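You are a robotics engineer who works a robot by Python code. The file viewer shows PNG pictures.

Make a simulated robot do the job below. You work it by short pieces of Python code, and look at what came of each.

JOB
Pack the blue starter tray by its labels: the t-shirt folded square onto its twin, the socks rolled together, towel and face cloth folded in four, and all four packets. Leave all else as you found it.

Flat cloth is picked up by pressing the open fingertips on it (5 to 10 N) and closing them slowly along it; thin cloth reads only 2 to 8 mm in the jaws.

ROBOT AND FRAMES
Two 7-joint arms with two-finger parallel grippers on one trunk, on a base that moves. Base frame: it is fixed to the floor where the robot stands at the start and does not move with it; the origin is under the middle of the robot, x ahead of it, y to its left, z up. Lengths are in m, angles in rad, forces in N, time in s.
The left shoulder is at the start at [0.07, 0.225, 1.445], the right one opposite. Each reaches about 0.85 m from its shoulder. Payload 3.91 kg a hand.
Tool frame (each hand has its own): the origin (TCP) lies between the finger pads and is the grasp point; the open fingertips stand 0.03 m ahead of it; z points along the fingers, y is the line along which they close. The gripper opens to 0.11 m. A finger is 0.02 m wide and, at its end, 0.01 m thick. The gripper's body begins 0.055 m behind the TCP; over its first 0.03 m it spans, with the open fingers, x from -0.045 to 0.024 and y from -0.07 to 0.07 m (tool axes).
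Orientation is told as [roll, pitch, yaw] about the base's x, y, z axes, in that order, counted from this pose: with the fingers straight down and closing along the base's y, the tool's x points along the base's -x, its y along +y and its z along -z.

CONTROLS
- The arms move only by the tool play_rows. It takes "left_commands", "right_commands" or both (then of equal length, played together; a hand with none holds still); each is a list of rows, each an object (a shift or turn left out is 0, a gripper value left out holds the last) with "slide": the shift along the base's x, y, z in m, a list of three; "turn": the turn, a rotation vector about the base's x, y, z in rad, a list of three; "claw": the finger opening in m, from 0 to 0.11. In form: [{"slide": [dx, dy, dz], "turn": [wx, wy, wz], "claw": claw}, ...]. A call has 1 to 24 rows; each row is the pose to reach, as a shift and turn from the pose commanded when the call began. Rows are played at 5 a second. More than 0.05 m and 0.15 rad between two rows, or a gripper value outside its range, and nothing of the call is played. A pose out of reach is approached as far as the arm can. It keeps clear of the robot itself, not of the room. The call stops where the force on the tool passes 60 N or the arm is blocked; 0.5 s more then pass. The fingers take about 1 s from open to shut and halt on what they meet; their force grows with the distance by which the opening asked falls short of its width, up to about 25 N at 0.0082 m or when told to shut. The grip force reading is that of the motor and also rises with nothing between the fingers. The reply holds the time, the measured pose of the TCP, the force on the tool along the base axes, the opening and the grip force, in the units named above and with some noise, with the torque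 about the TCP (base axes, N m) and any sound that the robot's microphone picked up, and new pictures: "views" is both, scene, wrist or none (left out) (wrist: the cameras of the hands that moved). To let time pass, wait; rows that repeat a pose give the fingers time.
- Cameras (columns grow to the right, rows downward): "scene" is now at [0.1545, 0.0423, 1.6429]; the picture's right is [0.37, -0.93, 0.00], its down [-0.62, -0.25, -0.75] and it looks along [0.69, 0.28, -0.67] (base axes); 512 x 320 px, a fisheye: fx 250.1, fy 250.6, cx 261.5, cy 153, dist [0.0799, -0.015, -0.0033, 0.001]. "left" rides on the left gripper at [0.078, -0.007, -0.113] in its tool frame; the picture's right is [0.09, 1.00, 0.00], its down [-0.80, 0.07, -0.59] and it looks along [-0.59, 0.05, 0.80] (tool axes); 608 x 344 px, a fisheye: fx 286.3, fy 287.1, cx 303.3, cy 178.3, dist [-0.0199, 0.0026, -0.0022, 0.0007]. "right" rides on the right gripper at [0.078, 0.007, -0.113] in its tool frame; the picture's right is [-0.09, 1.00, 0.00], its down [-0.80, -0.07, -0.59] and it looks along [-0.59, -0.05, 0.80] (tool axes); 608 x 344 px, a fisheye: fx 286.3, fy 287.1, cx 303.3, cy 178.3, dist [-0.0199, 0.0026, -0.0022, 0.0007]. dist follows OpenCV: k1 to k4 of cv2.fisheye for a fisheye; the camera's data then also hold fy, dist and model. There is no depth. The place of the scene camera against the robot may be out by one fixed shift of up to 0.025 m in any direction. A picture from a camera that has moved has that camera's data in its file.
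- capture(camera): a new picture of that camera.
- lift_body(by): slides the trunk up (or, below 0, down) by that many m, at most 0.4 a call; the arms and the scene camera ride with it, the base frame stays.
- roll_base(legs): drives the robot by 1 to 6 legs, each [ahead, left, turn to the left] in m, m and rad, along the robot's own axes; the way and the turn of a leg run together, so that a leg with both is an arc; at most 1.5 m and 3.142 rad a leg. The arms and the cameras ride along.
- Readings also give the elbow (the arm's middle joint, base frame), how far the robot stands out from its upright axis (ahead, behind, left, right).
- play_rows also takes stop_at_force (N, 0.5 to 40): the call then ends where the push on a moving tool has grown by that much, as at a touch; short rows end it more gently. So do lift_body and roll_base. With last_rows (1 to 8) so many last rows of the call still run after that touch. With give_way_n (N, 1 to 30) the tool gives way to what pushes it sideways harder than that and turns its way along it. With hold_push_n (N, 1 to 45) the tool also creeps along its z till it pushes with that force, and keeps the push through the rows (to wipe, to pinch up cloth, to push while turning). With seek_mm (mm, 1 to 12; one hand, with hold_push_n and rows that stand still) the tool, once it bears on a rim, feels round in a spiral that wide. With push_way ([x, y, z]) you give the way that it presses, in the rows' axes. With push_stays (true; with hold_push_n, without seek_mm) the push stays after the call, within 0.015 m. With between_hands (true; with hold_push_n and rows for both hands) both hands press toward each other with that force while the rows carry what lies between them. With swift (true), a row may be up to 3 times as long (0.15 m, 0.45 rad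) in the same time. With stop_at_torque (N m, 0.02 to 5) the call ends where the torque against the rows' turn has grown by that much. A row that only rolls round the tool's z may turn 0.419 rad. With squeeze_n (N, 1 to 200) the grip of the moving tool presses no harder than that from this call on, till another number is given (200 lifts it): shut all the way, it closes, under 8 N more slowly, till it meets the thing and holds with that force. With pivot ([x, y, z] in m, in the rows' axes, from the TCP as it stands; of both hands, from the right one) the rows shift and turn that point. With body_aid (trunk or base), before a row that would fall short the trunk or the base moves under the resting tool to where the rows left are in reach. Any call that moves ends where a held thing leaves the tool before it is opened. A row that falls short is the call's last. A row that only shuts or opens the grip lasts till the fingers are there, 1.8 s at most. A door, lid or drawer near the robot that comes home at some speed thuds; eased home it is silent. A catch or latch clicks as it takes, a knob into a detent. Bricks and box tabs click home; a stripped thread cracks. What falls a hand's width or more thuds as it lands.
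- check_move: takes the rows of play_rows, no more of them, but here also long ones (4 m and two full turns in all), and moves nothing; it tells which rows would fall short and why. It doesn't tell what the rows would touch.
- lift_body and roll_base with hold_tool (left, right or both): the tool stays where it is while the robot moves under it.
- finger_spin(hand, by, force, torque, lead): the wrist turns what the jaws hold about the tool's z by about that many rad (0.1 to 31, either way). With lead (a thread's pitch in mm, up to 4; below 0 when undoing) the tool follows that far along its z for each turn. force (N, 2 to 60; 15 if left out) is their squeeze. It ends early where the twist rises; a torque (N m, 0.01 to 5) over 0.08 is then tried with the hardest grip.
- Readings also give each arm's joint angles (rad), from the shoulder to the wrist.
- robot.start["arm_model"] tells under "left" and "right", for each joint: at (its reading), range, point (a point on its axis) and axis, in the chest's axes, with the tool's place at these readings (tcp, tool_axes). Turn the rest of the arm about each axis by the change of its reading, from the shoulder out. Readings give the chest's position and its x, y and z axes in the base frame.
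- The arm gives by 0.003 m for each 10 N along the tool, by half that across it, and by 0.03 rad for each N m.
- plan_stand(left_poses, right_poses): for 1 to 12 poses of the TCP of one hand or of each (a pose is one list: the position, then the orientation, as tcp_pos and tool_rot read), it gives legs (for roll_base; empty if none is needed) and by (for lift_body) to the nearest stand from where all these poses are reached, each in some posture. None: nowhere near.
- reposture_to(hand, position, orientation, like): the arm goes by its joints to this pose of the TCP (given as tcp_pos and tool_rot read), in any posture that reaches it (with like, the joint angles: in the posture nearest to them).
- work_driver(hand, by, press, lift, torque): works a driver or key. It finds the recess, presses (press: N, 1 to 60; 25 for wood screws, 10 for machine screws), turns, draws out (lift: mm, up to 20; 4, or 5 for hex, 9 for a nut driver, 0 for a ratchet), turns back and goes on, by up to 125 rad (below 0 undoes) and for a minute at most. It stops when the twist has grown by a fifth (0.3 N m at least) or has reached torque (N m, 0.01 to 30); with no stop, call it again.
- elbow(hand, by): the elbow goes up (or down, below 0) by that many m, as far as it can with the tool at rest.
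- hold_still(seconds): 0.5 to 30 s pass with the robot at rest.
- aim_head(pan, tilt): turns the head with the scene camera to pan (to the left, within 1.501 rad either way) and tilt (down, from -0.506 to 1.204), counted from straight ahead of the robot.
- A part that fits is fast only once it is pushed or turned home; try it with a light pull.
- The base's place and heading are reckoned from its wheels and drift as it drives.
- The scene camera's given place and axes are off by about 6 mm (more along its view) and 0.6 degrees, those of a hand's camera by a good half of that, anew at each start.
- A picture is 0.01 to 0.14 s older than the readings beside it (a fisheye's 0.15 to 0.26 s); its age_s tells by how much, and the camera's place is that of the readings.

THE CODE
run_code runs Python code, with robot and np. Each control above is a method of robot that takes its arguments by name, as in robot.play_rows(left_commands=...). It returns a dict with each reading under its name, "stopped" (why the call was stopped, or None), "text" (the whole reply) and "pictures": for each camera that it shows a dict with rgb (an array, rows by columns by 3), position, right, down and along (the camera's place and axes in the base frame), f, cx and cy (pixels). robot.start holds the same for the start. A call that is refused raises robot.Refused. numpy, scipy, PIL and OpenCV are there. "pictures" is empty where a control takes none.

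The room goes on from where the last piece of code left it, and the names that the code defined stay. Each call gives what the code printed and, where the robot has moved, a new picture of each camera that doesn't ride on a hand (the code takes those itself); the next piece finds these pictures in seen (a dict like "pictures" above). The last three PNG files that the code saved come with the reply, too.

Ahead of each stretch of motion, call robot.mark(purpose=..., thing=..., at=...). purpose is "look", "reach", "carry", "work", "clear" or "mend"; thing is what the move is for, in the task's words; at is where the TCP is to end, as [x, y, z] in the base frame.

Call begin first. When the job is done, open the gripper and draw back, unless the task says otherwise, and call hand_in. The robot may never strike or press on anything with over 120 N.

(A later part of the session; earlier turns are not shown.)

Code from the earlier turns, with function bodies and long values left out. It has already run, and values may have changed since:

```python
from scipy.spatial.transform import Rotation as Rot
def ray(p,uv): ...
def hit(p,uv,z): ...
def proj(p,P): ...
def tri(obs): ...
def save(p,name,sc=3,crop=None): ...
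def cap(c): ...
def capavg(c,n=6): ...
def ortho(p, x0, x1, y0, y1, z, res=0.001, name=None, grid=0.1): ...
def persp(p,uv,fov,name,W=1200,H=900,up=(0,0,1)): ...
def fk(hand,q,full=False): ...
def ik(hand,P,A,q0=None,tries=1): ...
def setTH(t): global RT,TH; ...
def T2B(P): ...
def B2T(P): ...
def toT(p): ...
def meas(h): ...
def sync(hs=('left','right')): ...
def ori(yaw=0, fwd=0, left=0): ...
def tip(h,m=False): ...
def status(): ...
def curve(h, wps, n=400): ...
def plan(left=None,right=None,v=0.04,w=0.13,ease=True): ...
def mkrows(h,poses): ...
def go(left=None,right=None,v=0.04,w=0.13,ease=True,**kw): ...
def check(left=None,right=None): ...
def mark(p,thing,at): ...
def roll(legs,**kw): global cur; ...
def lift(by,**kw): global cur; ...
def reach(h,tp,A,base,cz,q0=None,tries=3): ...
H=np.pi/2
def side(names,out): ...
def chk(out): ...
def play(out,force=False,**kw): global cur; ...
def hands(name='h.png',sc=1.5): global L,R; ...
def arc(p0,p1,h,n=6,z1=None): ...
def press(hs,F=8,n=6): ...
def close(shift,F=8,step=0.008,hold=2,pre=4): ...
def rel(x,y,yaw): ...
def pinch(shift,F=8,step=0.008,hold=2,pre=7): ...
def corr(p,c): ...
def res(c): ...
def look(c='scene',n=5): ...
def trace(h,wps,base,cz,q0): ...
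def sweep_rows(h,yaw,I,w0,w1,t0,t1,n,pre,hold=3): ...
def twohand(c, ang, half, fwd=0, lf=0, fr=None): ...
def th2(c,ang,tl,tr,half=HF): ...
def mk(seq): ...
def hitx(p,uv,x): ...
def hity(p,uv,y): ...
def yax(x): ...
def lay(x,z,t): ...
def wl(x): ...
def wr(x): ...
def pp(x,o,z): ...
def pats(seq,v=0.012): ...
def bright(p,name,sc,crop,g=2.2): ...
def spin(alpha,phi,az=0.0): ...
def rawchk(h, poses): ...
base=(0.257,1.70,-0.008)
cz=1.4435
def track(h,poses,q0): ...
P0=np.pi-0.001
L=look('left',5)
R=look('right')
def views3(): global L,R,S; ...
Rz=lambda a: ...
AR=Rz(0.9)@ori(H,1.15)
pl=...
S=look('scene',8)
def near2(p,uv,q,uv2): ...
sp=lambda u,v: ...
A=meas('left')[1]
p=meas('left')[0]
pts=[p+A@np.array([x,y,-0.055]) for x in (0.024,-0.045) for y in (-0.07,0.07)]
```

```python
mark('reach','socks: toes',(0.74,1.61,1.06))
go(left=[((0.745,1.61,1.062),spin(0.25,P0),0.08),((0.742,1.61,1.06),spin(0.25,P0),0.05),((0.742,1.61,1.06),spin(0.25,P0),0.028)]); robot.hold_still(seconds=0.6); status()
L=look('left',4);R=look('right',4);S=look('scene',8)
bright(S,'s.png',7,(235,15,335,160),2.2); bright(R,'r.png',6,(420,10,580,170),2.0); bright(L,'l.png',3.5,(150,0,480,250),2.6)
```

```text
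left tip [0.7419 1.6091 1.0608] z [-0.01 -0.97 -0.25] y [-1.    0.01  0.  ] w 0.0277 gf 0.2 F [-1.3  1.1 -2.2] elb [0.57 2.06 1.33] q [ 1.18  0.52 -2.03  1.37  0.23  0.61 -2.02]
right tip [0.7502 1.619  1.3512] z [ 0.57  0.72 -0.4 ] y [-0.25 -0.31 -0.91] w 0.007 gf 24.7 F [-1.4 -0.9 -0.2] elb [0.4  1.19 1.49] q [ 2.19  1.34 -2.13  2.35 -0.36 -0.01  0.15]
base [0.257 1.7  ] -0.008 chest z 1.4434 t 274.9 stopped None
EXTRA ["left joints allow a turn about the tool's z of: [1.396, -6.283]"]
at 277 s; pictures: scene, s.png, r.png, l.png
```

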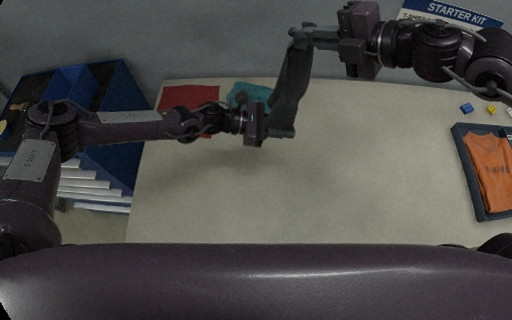

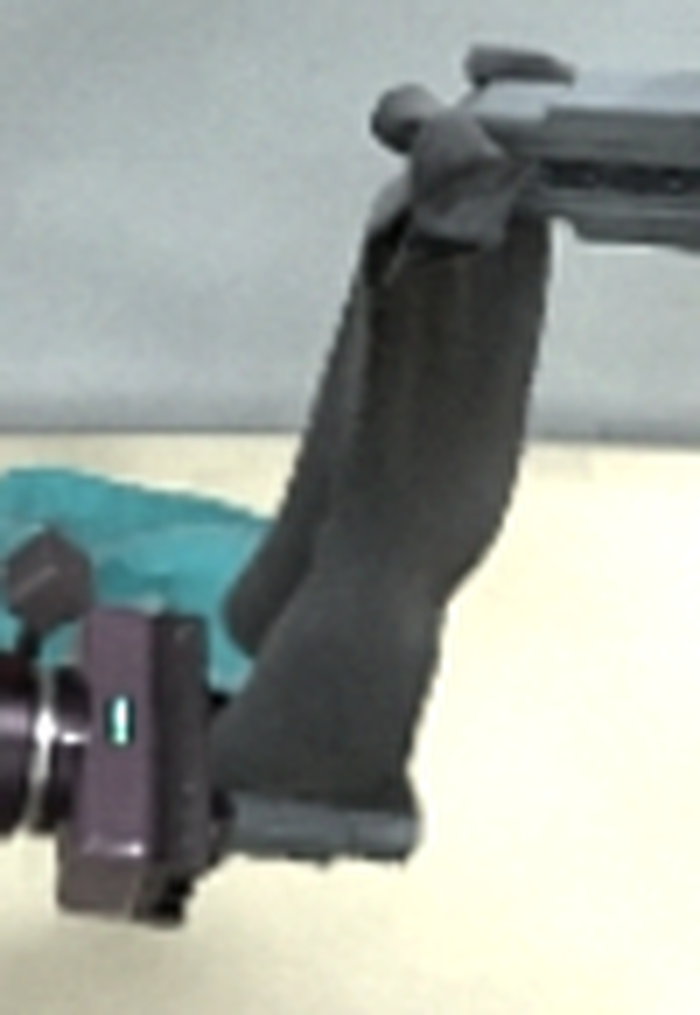

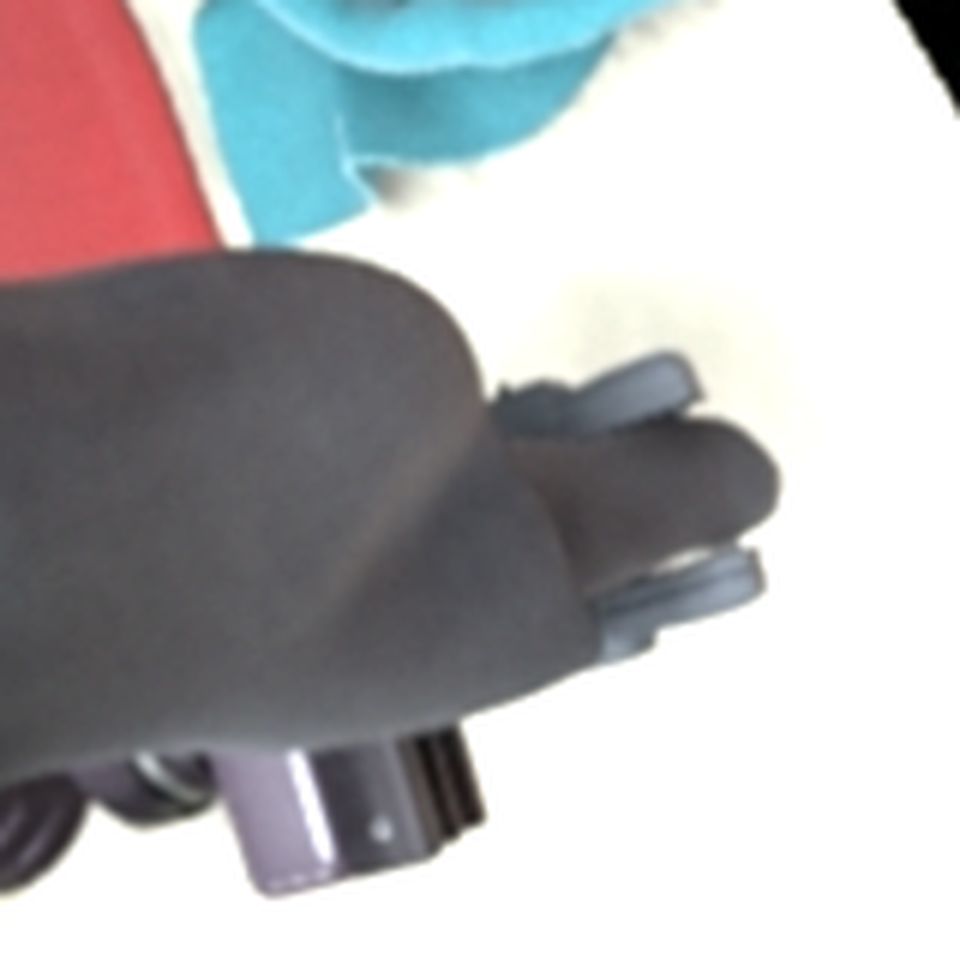

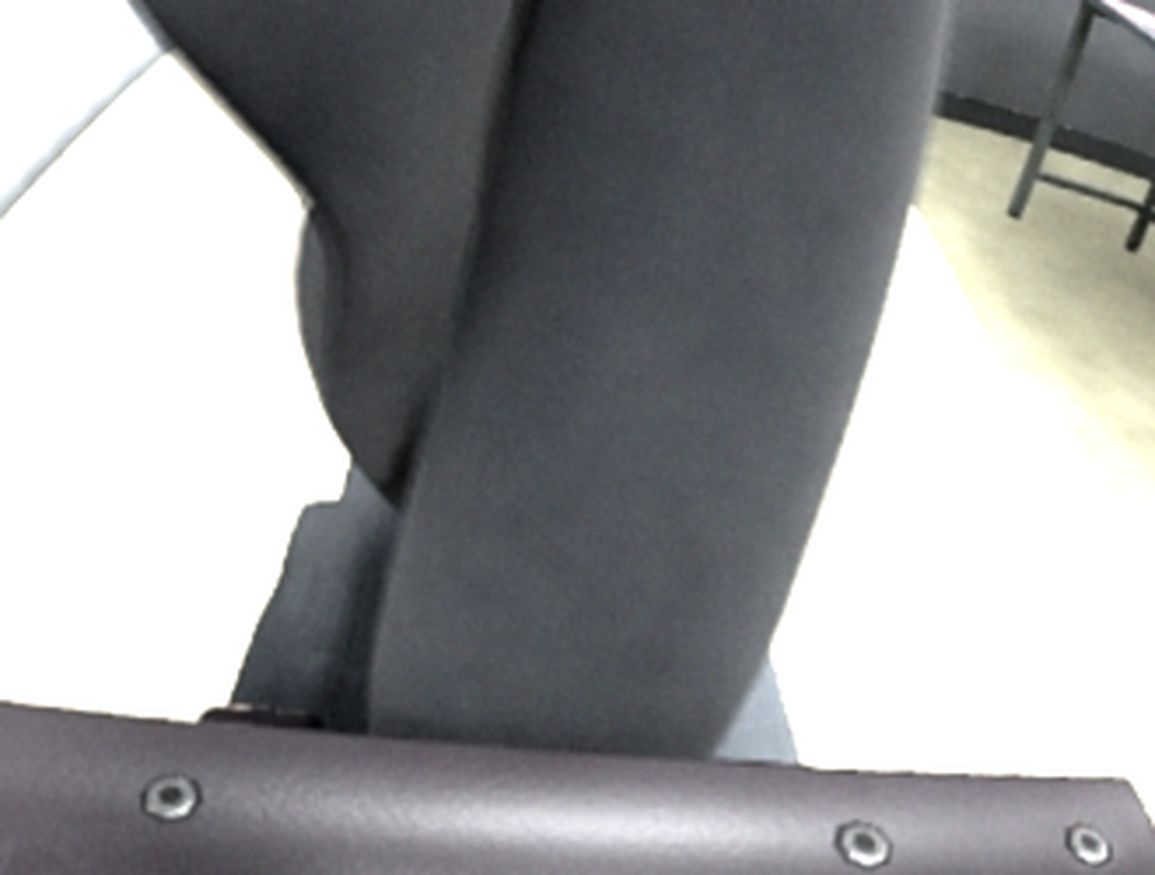

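```python
al=0.25
TL=np.array([0.742,1.61,1.067])
mark('work','socks: roll up from the toes',TL)
go(left=[(TL,spin(al,P0),0.012),(TL,spin(al,P0),0.0)]); robot.hold_still(seconds=0.5); 
n_=spin(al,P0)[:,2]; e1=np.array([1,0,0.]); e2=np.array([0,-np.sin(al),np.cos(al)]); C=TL-0.035*n_
p0=tip('right').copy(); print('C',C,'rel',(p0-C)@e1,(p0-C)@e2,(p0-C)@n_)
def feed(a,psi,l0=0.272):
    r=0.022*min(1,a/3.0); l=l0-0.02*a-0.024*psi
    return C+r*(np.cos(psi)*e1+np.sin(psi)*e2)+l*(-np.sin(psi)*e1+np.cos(psi)*e2)+n_*(-0.03*max(0,1-a/2.0))
aa=np.linspace(0,3.05,7)[1:]
pl=plan(left=[(TL,spin(al,P0-a),0.0) for a in aa],right=[(feed(a,0.1*a),AR,None) for a in aa],w=0.14)
print(len(pl['left']),[np.round(feed(a,0.1*a),3) for a in aa]); print(chk(pl))
cur=robot.hold_still(seconds=0.5); status()
```

```text
C [0.742  1.6439 1.0757] rel 0.008000000000000007 0.27294449213253247 -0.043982936223680144
23 [array([0.732, 1.601, 1.334]), array([0.724, 1.597, 1.32 ]), array([0.717, 1.592, 1.307]), array([0.711, 1.588, 1.293]), array([0.706, 1.591, 1.282]), array([0.702, 1.594, 1.27 ])]
every row is in reach
left tip [0.7414 1.6091 1.0675] z [-0.   -0.97 -0.25] y [-1.  0.  0.] w 0.0047 gf 15.9 F [0.  1.9 0.1] elb [0.57 2.06 1.34] q [ 1.2   0.53 -2.03  1.4   0.22  0.59 -2.02]
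right tip [0.7502 1.619  1.3513] z [ 0.57  0.72 -0.4 ] y [-0.25 -0.31 -0.92] w 0.007 gf 24.8 F [-1.4 -0.9 -0.1] elb [0.4  1.19 1.49] q [ 2.19  1.34 -2.13  2.35 -0.36 -0.01  0.15]
base [0.257 1.7  ] -0.008 chest z 1.4434 t 279.9 stopped None
at 280 s; pictures: scene
```

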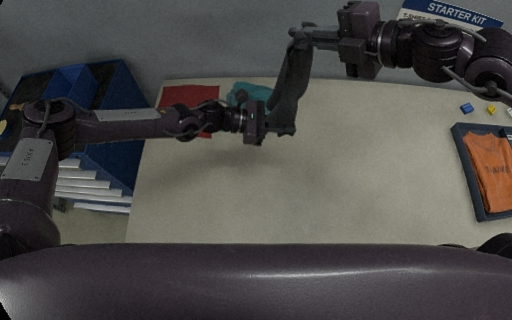

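```python
def v3(sc=(235,15,335,160),rc=(420,10,580,170),lc=(150,0,480,250),ks=7,kr=6,kl=3.5):
    global L,R,S
    L=look('left',4);R=look('right',4);S=look('scene',8)
    bright(S,'s.png',ks,sc,2.2); bright(R,'r.png',kr,rc,2.0); bright(L,'l.png',kl,lc,2.4)
v3()
```

```text
at 283 s; pictures: s.png, r.png, l.png
```

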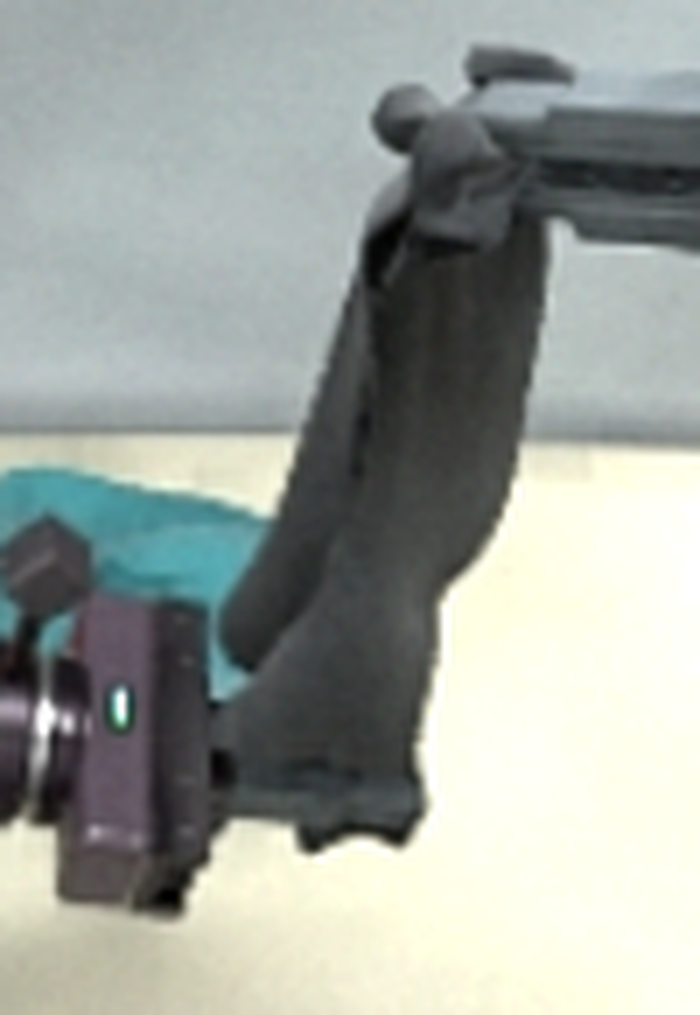

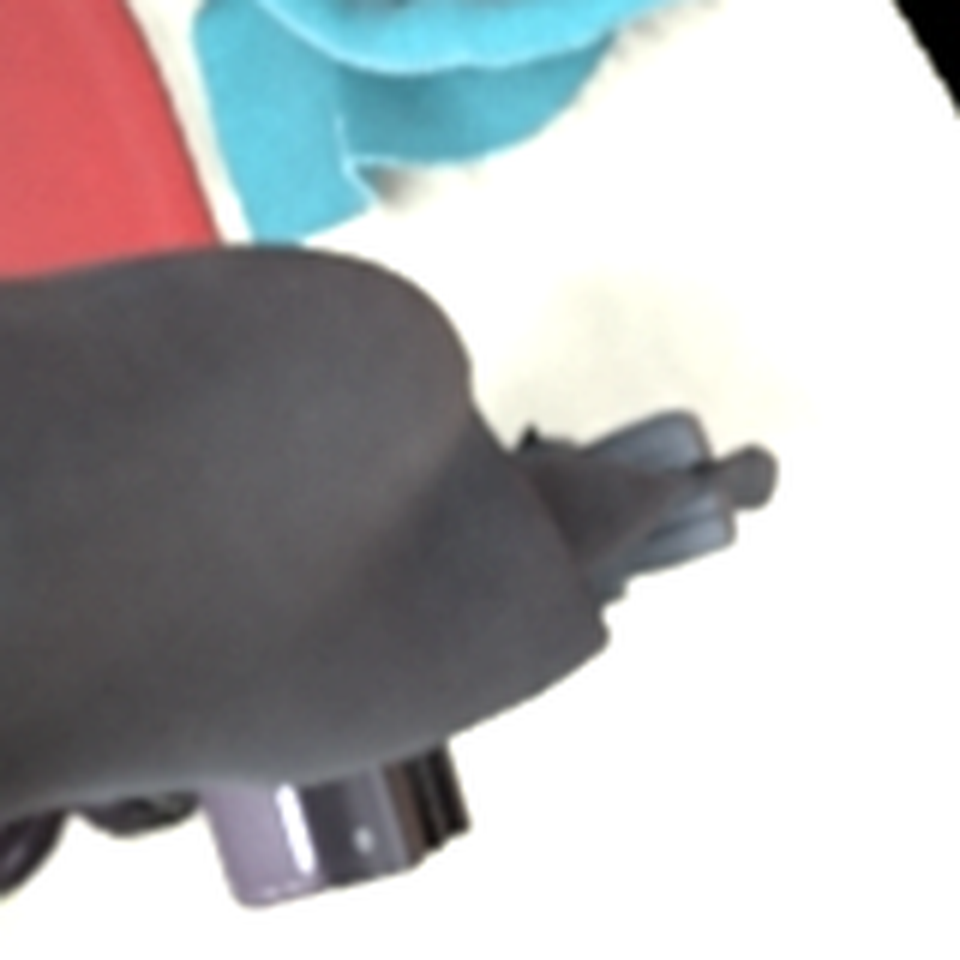

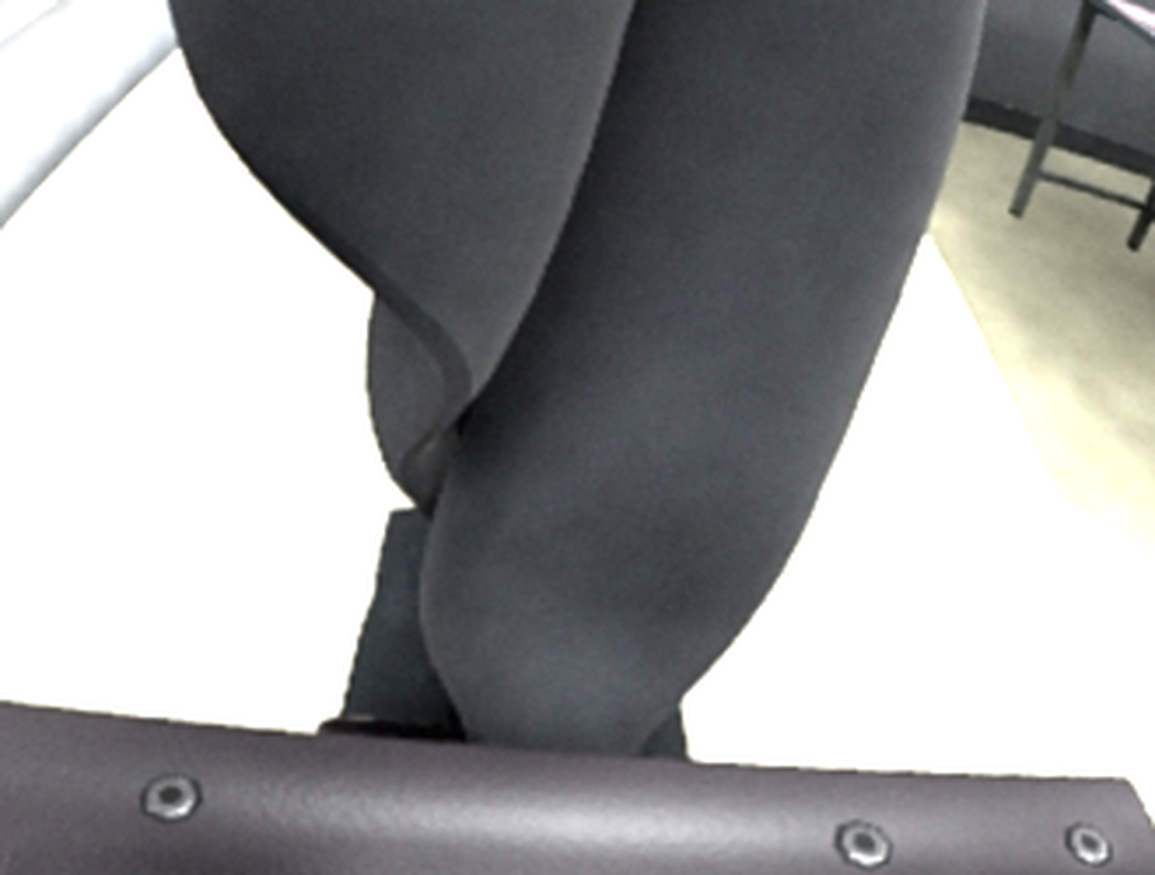

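```python
play(pl); status(); v3(sc=(225,30,345,170))
```

```text
left tip [0.7413 1.6096 1.0675] z [-0.   -0.97 -0.25] y [ 1.   -0.02  0.09] w 0.0043 gf 24.8 F [-0.7 -0.7  0.5] elb [0.52 2.06 1.26] q [ 0.76  0.55 -1.25  1.37 -0.56  0.52  0.48]
right tip [0.7018 1.5943 1.271 ] z [ 0.57  0.72 -0.4 ] y [-0.25 -0.31 -0.92] w 0.007 gf 25.1 F [-0.6 -0.3  1.3] elb [0.34 1.17 1.44] q [ 2.    1.57 -2.25  2.46 -0.25 -0.04 -0.19]
base [0.257 1.7  ] -0.008 chest z 1.4437 t 290.9 stopped None
EXTRA ["left joints allow a turn about the tool's z of: [4.363, -3.142]", "right joints allow a turn about the tool's z of: [3.142, -2.793]"]
at 292 s; pictures: scene, s.png, r.png, l.png
```

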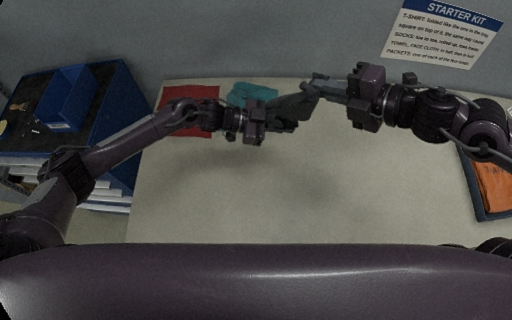

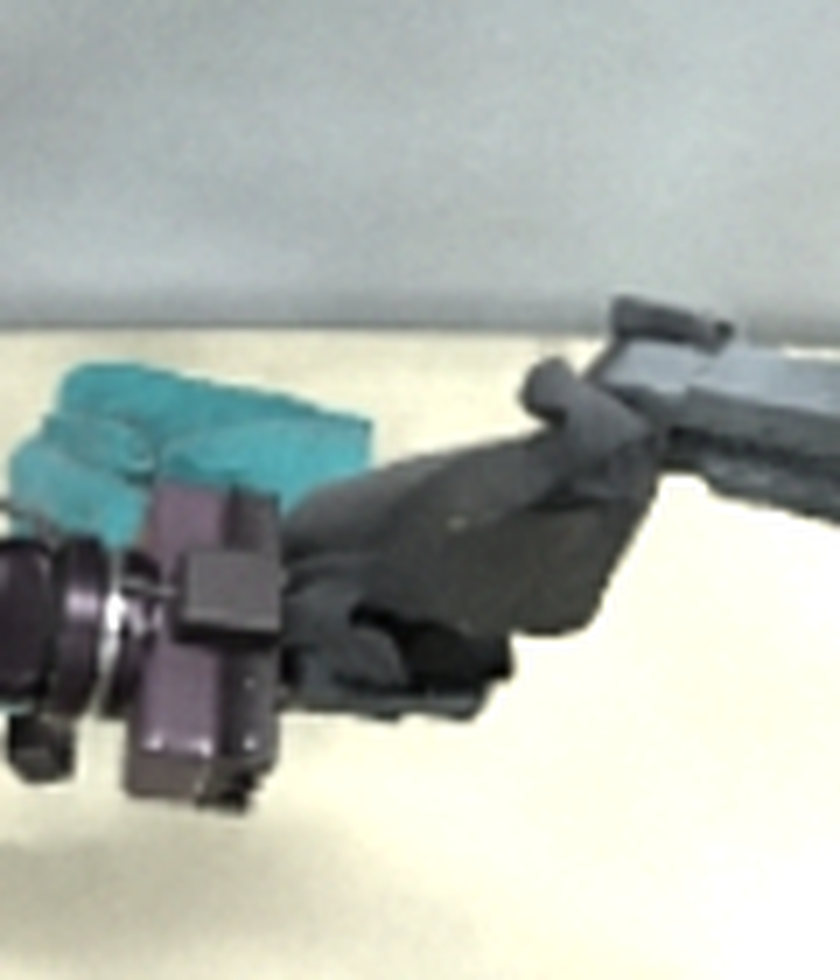

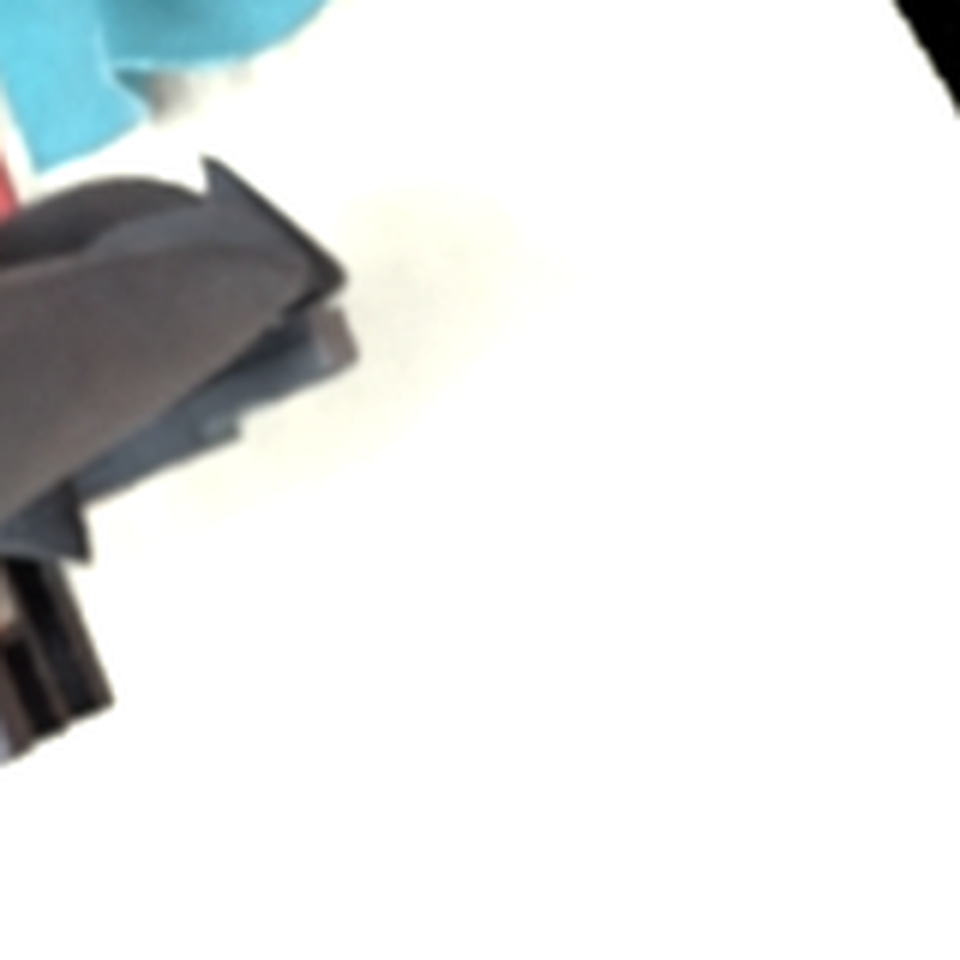

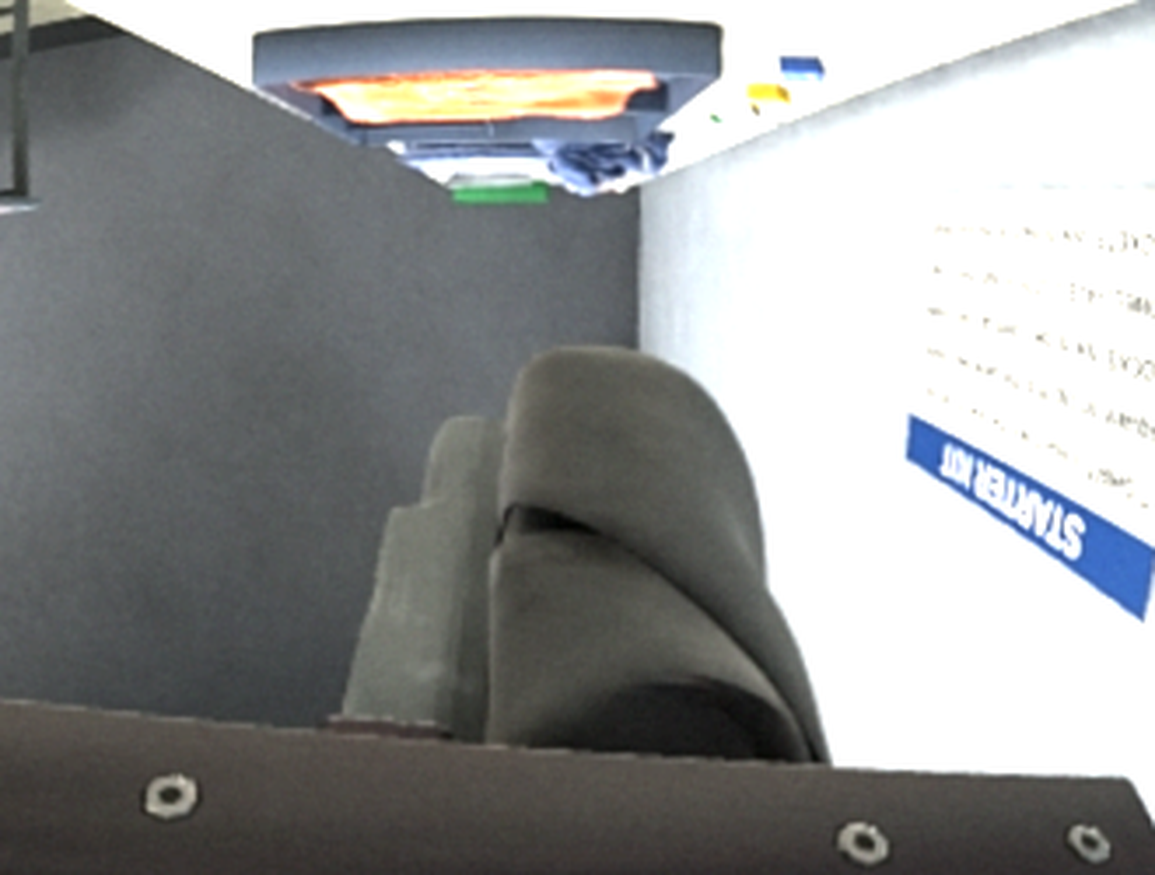

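```python
aa=np.linspace(3.05,6.05,7)[1:]
psi=lambda a:0.305+(a-3.05)*0.25
pl=plan(left=[(TL,spin(al,P0-a),0.0) for a in aa],right=[(feed(a,psi(a))+n_*0.008,AR,None) for a in aa],w=0.14)
print(len(pl['left']),[np.round(feed(a,psi(a)),3) for a in aa]); print(chk(pl))
play(pl); status(); v3(sc=(225,60,345,190),rc=(280,0,540,200),kr=4)
```

```text
23 [array([0.683, 1.599, 1.252]), array([0.667, 1.604, 1.233]), array([0.656, 1.609, 1.213]), array([0.648, 1.614, 1.193]), array([0.644, 1.619, 1.173]), array([0.644, 1.624, 1.154])]
every row is in reach
left tip [0.741  1.6088 1.0678] z [-0.   -0.97 -0.24] y [-0.97  0.06 -0.23] w 0.0043 gf 24.6 F [-1.2  1.3  1.6] elb [0.47 1.99 1.19] q [ 0.45  0.26 -0.53  1.22 -1.18  0.18  3.01]
right tip [0.6436 1.6165 1.1526] z [ 0.57  0.72 -0.41] y [-0.25 -0.32 -0.91] w 0.007 gf 24.5 F [ 0.3 -0.4 -0.3] elb [0.38 1.18 1.42] q [ 1.31  1.43 -2.19  2.41  0.24 -0.15 -0.64]
base [0.257 1.7  ] -0.008 chest z 1.4437 t 299.4 stopped None
EXTRA ["left joints allow a turn about the tool's z of: [6.283, -0.175]", "right joints allow a turn about the tool's z of: [3.665, -2.269]"]
at 301 s; pictures: scene, s.png, r.png, l.png
```

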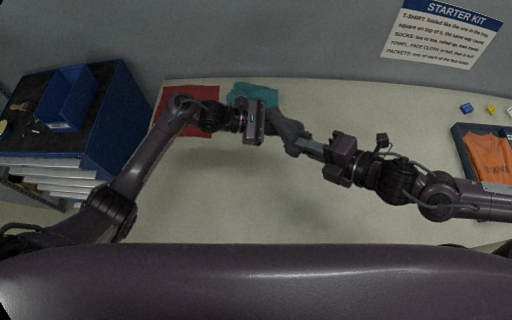

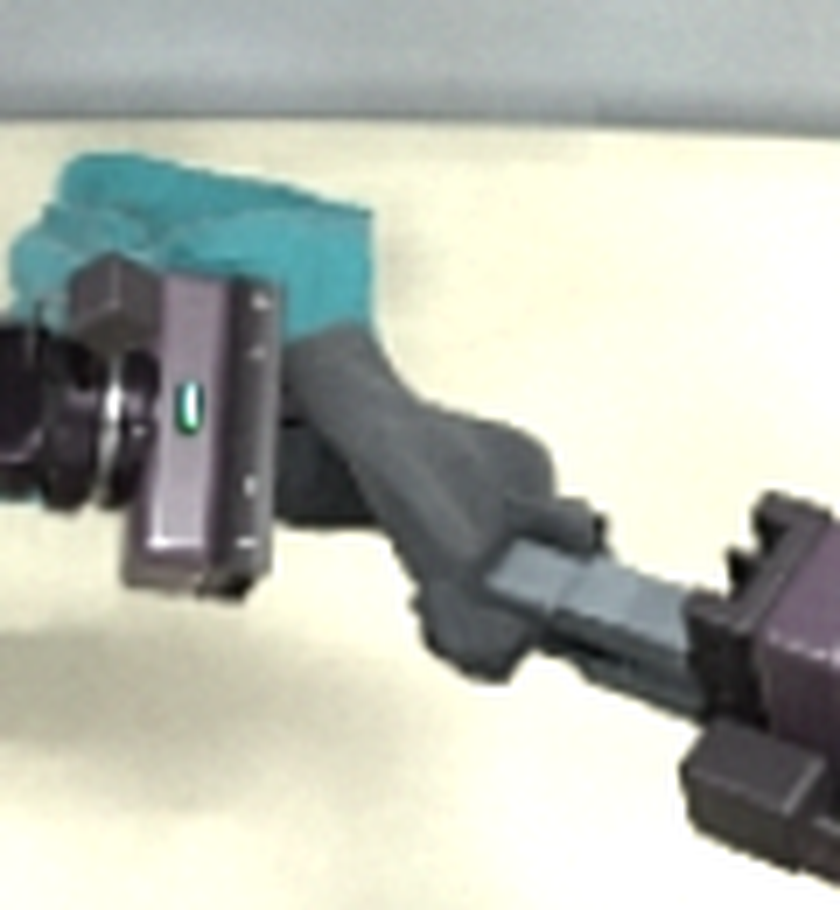

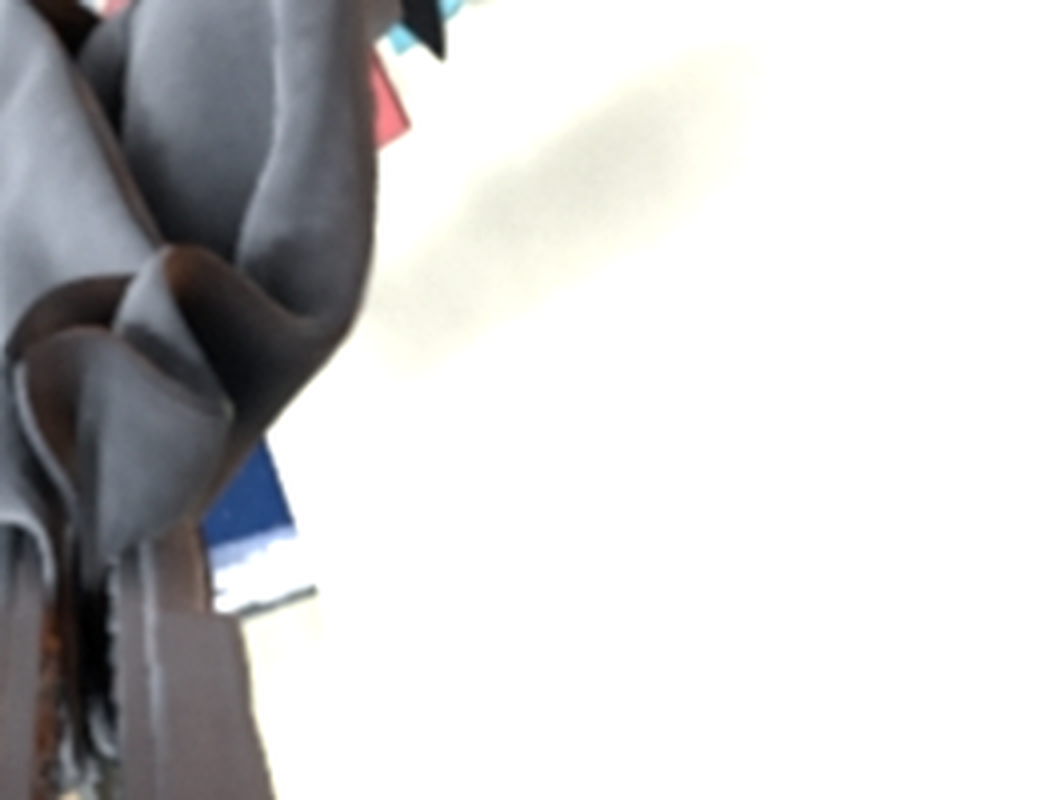

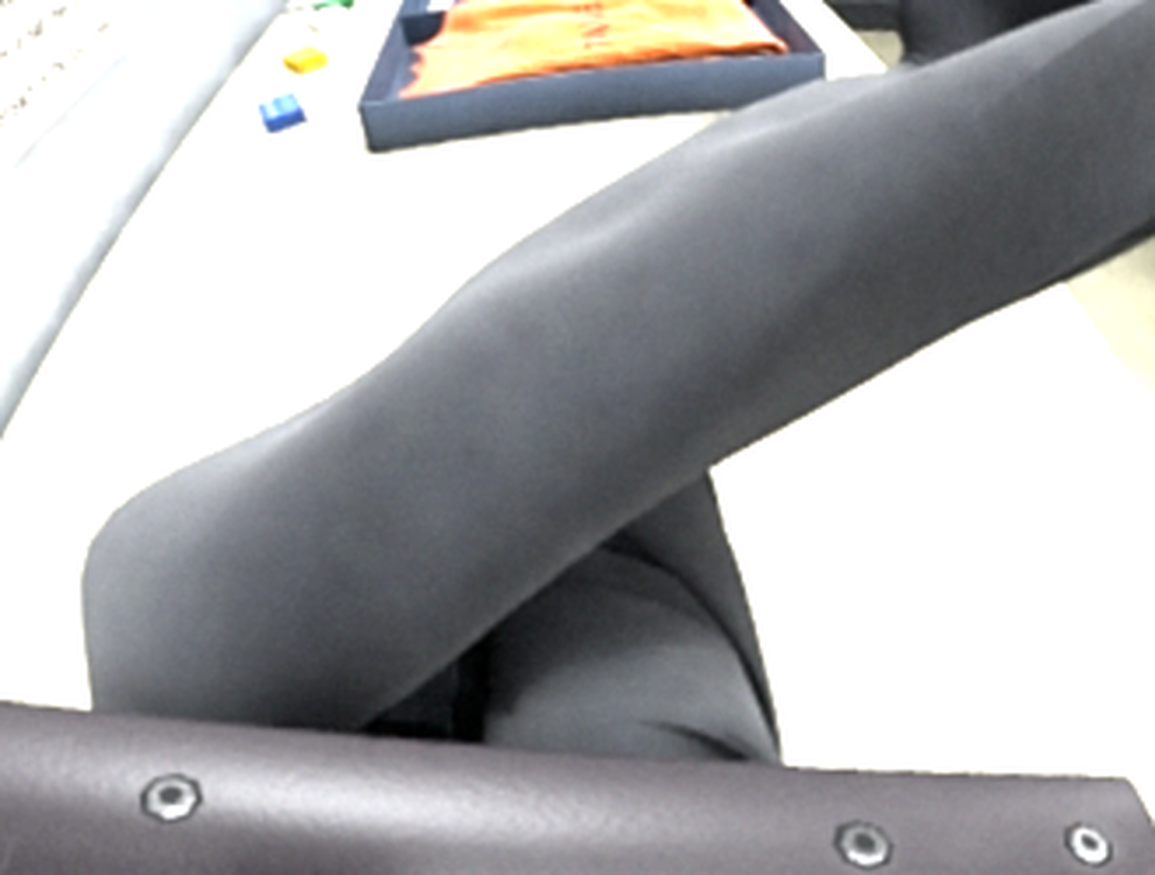

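```python
bright(R,'r.png',2.2,(0,0,608,344),1.7); bright(L,'l.png',2.2,(0,0,608,344),1.8)
print(robot.start['arm_model']['right'])
print(base,cz)
```

```text
{'at': [0.17401, -0.08325, -0.56112, 1.62246, 0.09303, -1.81218, 0.47543], 'range': [[-1.15192, 2.96706], [-0.40143, 2.56563], [-2.56563, 2.56563], [0.03491, 2.51327], [-1.46608, 1.46608], [-2.00713, 2.00713], [-3.00197, 3.00197]], 'point': [[0.0654, -0.1569, 0.0002], [0.0654, -0.2269, 0.0001], [0.0812, -0.2193, -0.0882], [0.1346, -0.191, -0.2903], [0.3714, -0.0391, -0.2402], [0.436, -0.0058, -0.2218], [0.4363, -0.0057, -0.2768]], 'axis': [[0.0, -1.0, -0.0013], [-0.9843, 0.0002, -0.1763], [0.1757, 0.0845, -0.9808], [0.5362, -0.8438, 0.0234], [0.218, 0.1117, -0.9695], [0.4581, -0.8889, 0.0006], [0.0057, 0.0022, -1.0]], 'slides': [False, False, False, False, False, False, False], 'tcp': [0.4371, -0.0054, -0.4118], 'tool_axes': [[-1.0, -0.0004, -0.0057], [-0.0005, 1.0, 0.0022], [0.0057, 0.0022, -1.0]]}
(0.257, 1.7, -0.008) 1.4435
at 301 s; pictures: r.png, l.png
```

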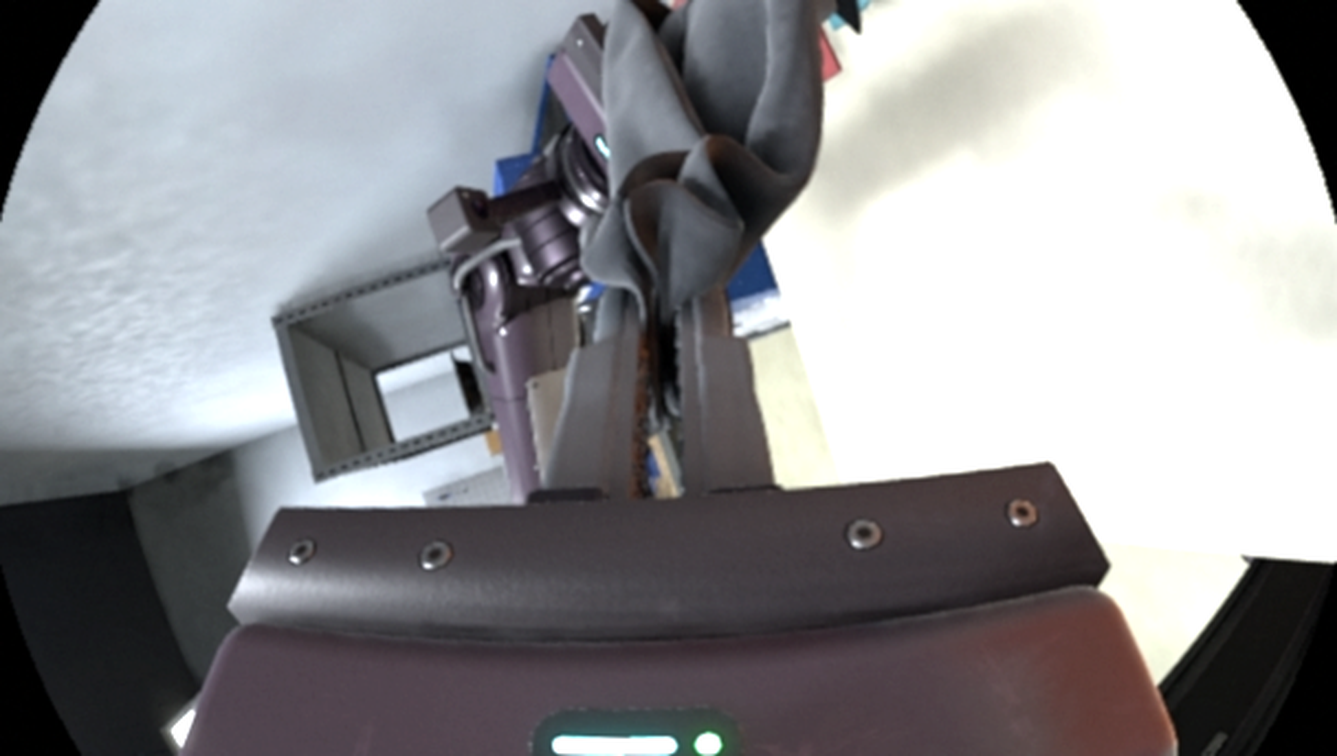

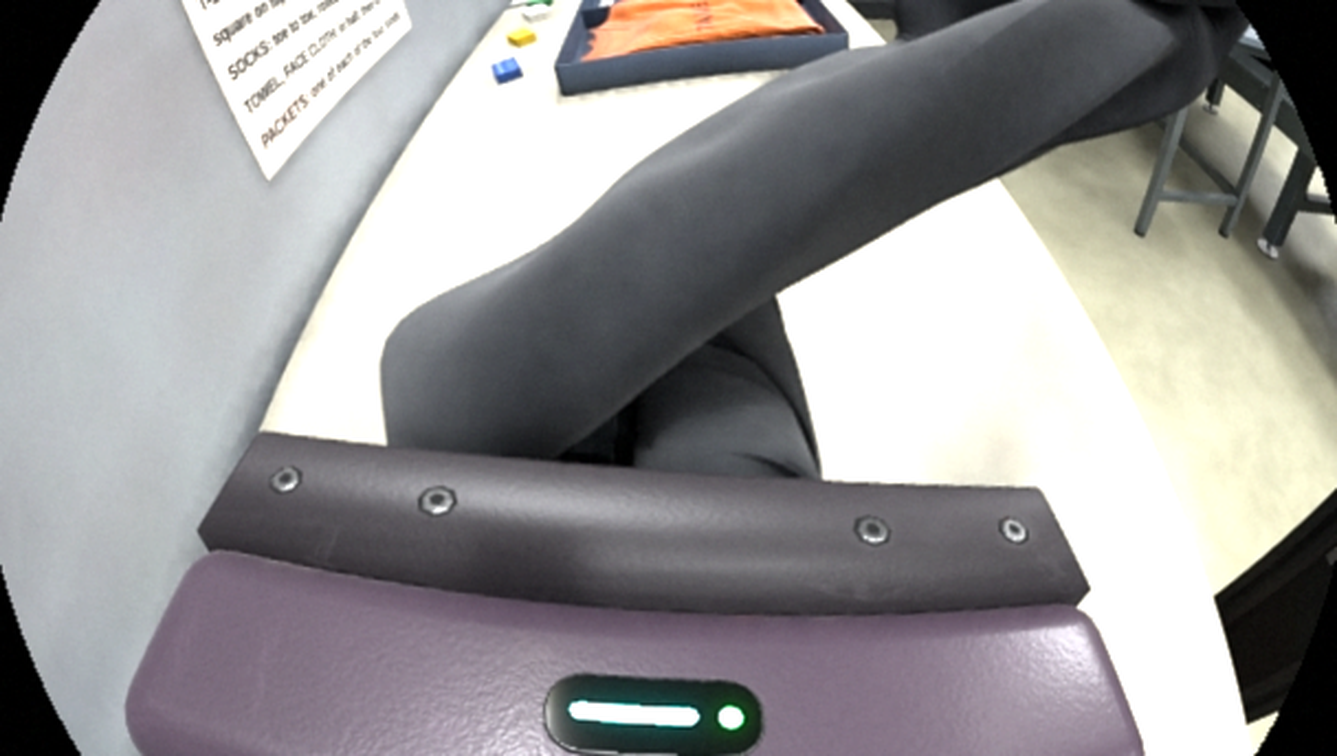

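```python
def orb(psi,l,r=0.024,ax=0.0):
    return C+r*(np.cos(psi)*e1+np.sin(psi)*e2)+l*(-np.sin(psi)*e1+np.cos(psi)*e2)+n_*ax
def Aorb(az,fw,s): return Rz(az)@ori(H,fw)@Rz(-s)
ps=np.linspace(1.055,3.6,8)[1:]; f=(ps-1.055)/(3.6-1.055)
W=[(orb(p,0.128-0.0215*(p-1.055),0.023,0.008*(1-k)),Aorb(0.9+0.55*min(1,1.3*k),1.15+0.35*min(1,1.3*k),1.2*k),None) for p,k in zip(ps,f)]
print([np.round(w[0],3) for w in W])
pl=plan(right=W,v=0.025,w=0.13); print(len(pl['right']),chk(pl))
for q,e,el in track('right',[(w[0],w[1]) for w in W],[1.31,1.43,-2.19,2.41,0.24,-0.15,-0.64]): print(np.round(q,2),round(e,4),np.round(el,2))
```

```text
[array([0.627, 1.627, 1.114]), array([0.627, 1.639, 1.073]), array([0.642, 1.649, 1.038]), array([0.666, 1.657, 1.012]), array([0.696, 1.661, 0.998]), array([0.727, 1.663, 0.995]), array([0.754, 1.663, 1.002])]
13 every row is in reach
[ 1.21  1.31 -2.25  2.27  0.38  0.02 -0.9 ] 0.0 [0.4  1.19 1.4 ]
[ 1.13  1.15 -2.26  2.07  0.49  0.18 -1.07] 0.0 [0.44 1.2  1.37]
[ 1.06  0.99 -2.25  1.83  0.57  0.35 -1.17] 0.0 [0.47 1.23 1.35]
[ 1.01  0.83 -2.21  1.57  0.64  0.54 -1.23] 0.0 [0.49 1.26 1.32]
[ 0.93  0.69 -2.14  1.27  0.71  0.75 -1.25] 0.0 [0.51 1.29 1.29]
[ 0.89  0.59 -2.08  1.06  0.76  0.87 -1.31] 0.0 [0.52 1.32 1.27]
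[ 0.9   0.54 -2.06  0.96  0.8   0.9  -1.39] 0.0 [0.52 1.33 1.27]
at 304 s; pictures: scene
```

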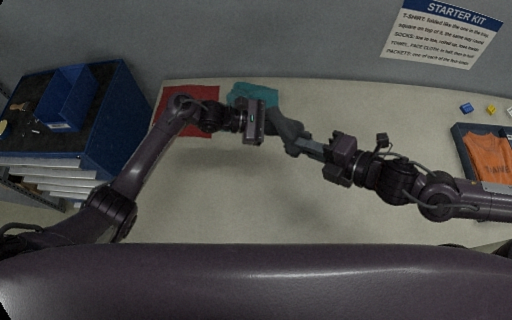

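```python
play(pl); cur=robot.hold_still(seconds=0.5); status()
L=look('left',4);R=look('right',4);S=look('scene',8)
bright(S,'s.png',7,(225,80,345,190),2.4); bright(R,'r.png',2.2,(0,0,608,344),1.7); bright(L,'l.png',2.2,(0,0,608,344),1.8)
```

```text
left tip [0.7445 1.6117 1.0646] z [-0.   -0.97 -0.24] y [-0.97  0.06 -0.23] w 0.0043 gf 25.2 F [ 5.4  5.8 -8.5] elb [0.47 1.99 1.19] q [ 0.46  0.26 -0.54  1.2  -1.18  0.19  3.  ]
right tip [0.7508 1.6629 1.0057] z [ 0.11  0.99 -0.06] y [ 0.93 -0.12 -0.36] w 0.0074 gf 25.3 F [-8.9 -2.7 10.3] elb [0.52 1.32 1.27] q [ 0.9   0.59 -1.99  1.03  0.69  0.93 -1.5 ]
base [0.257 1.7  ] -0.006 chest z 1.4423 t 309.9 stopped None
at 311 s; pictures: scene, s.png, r.png, l.png
```

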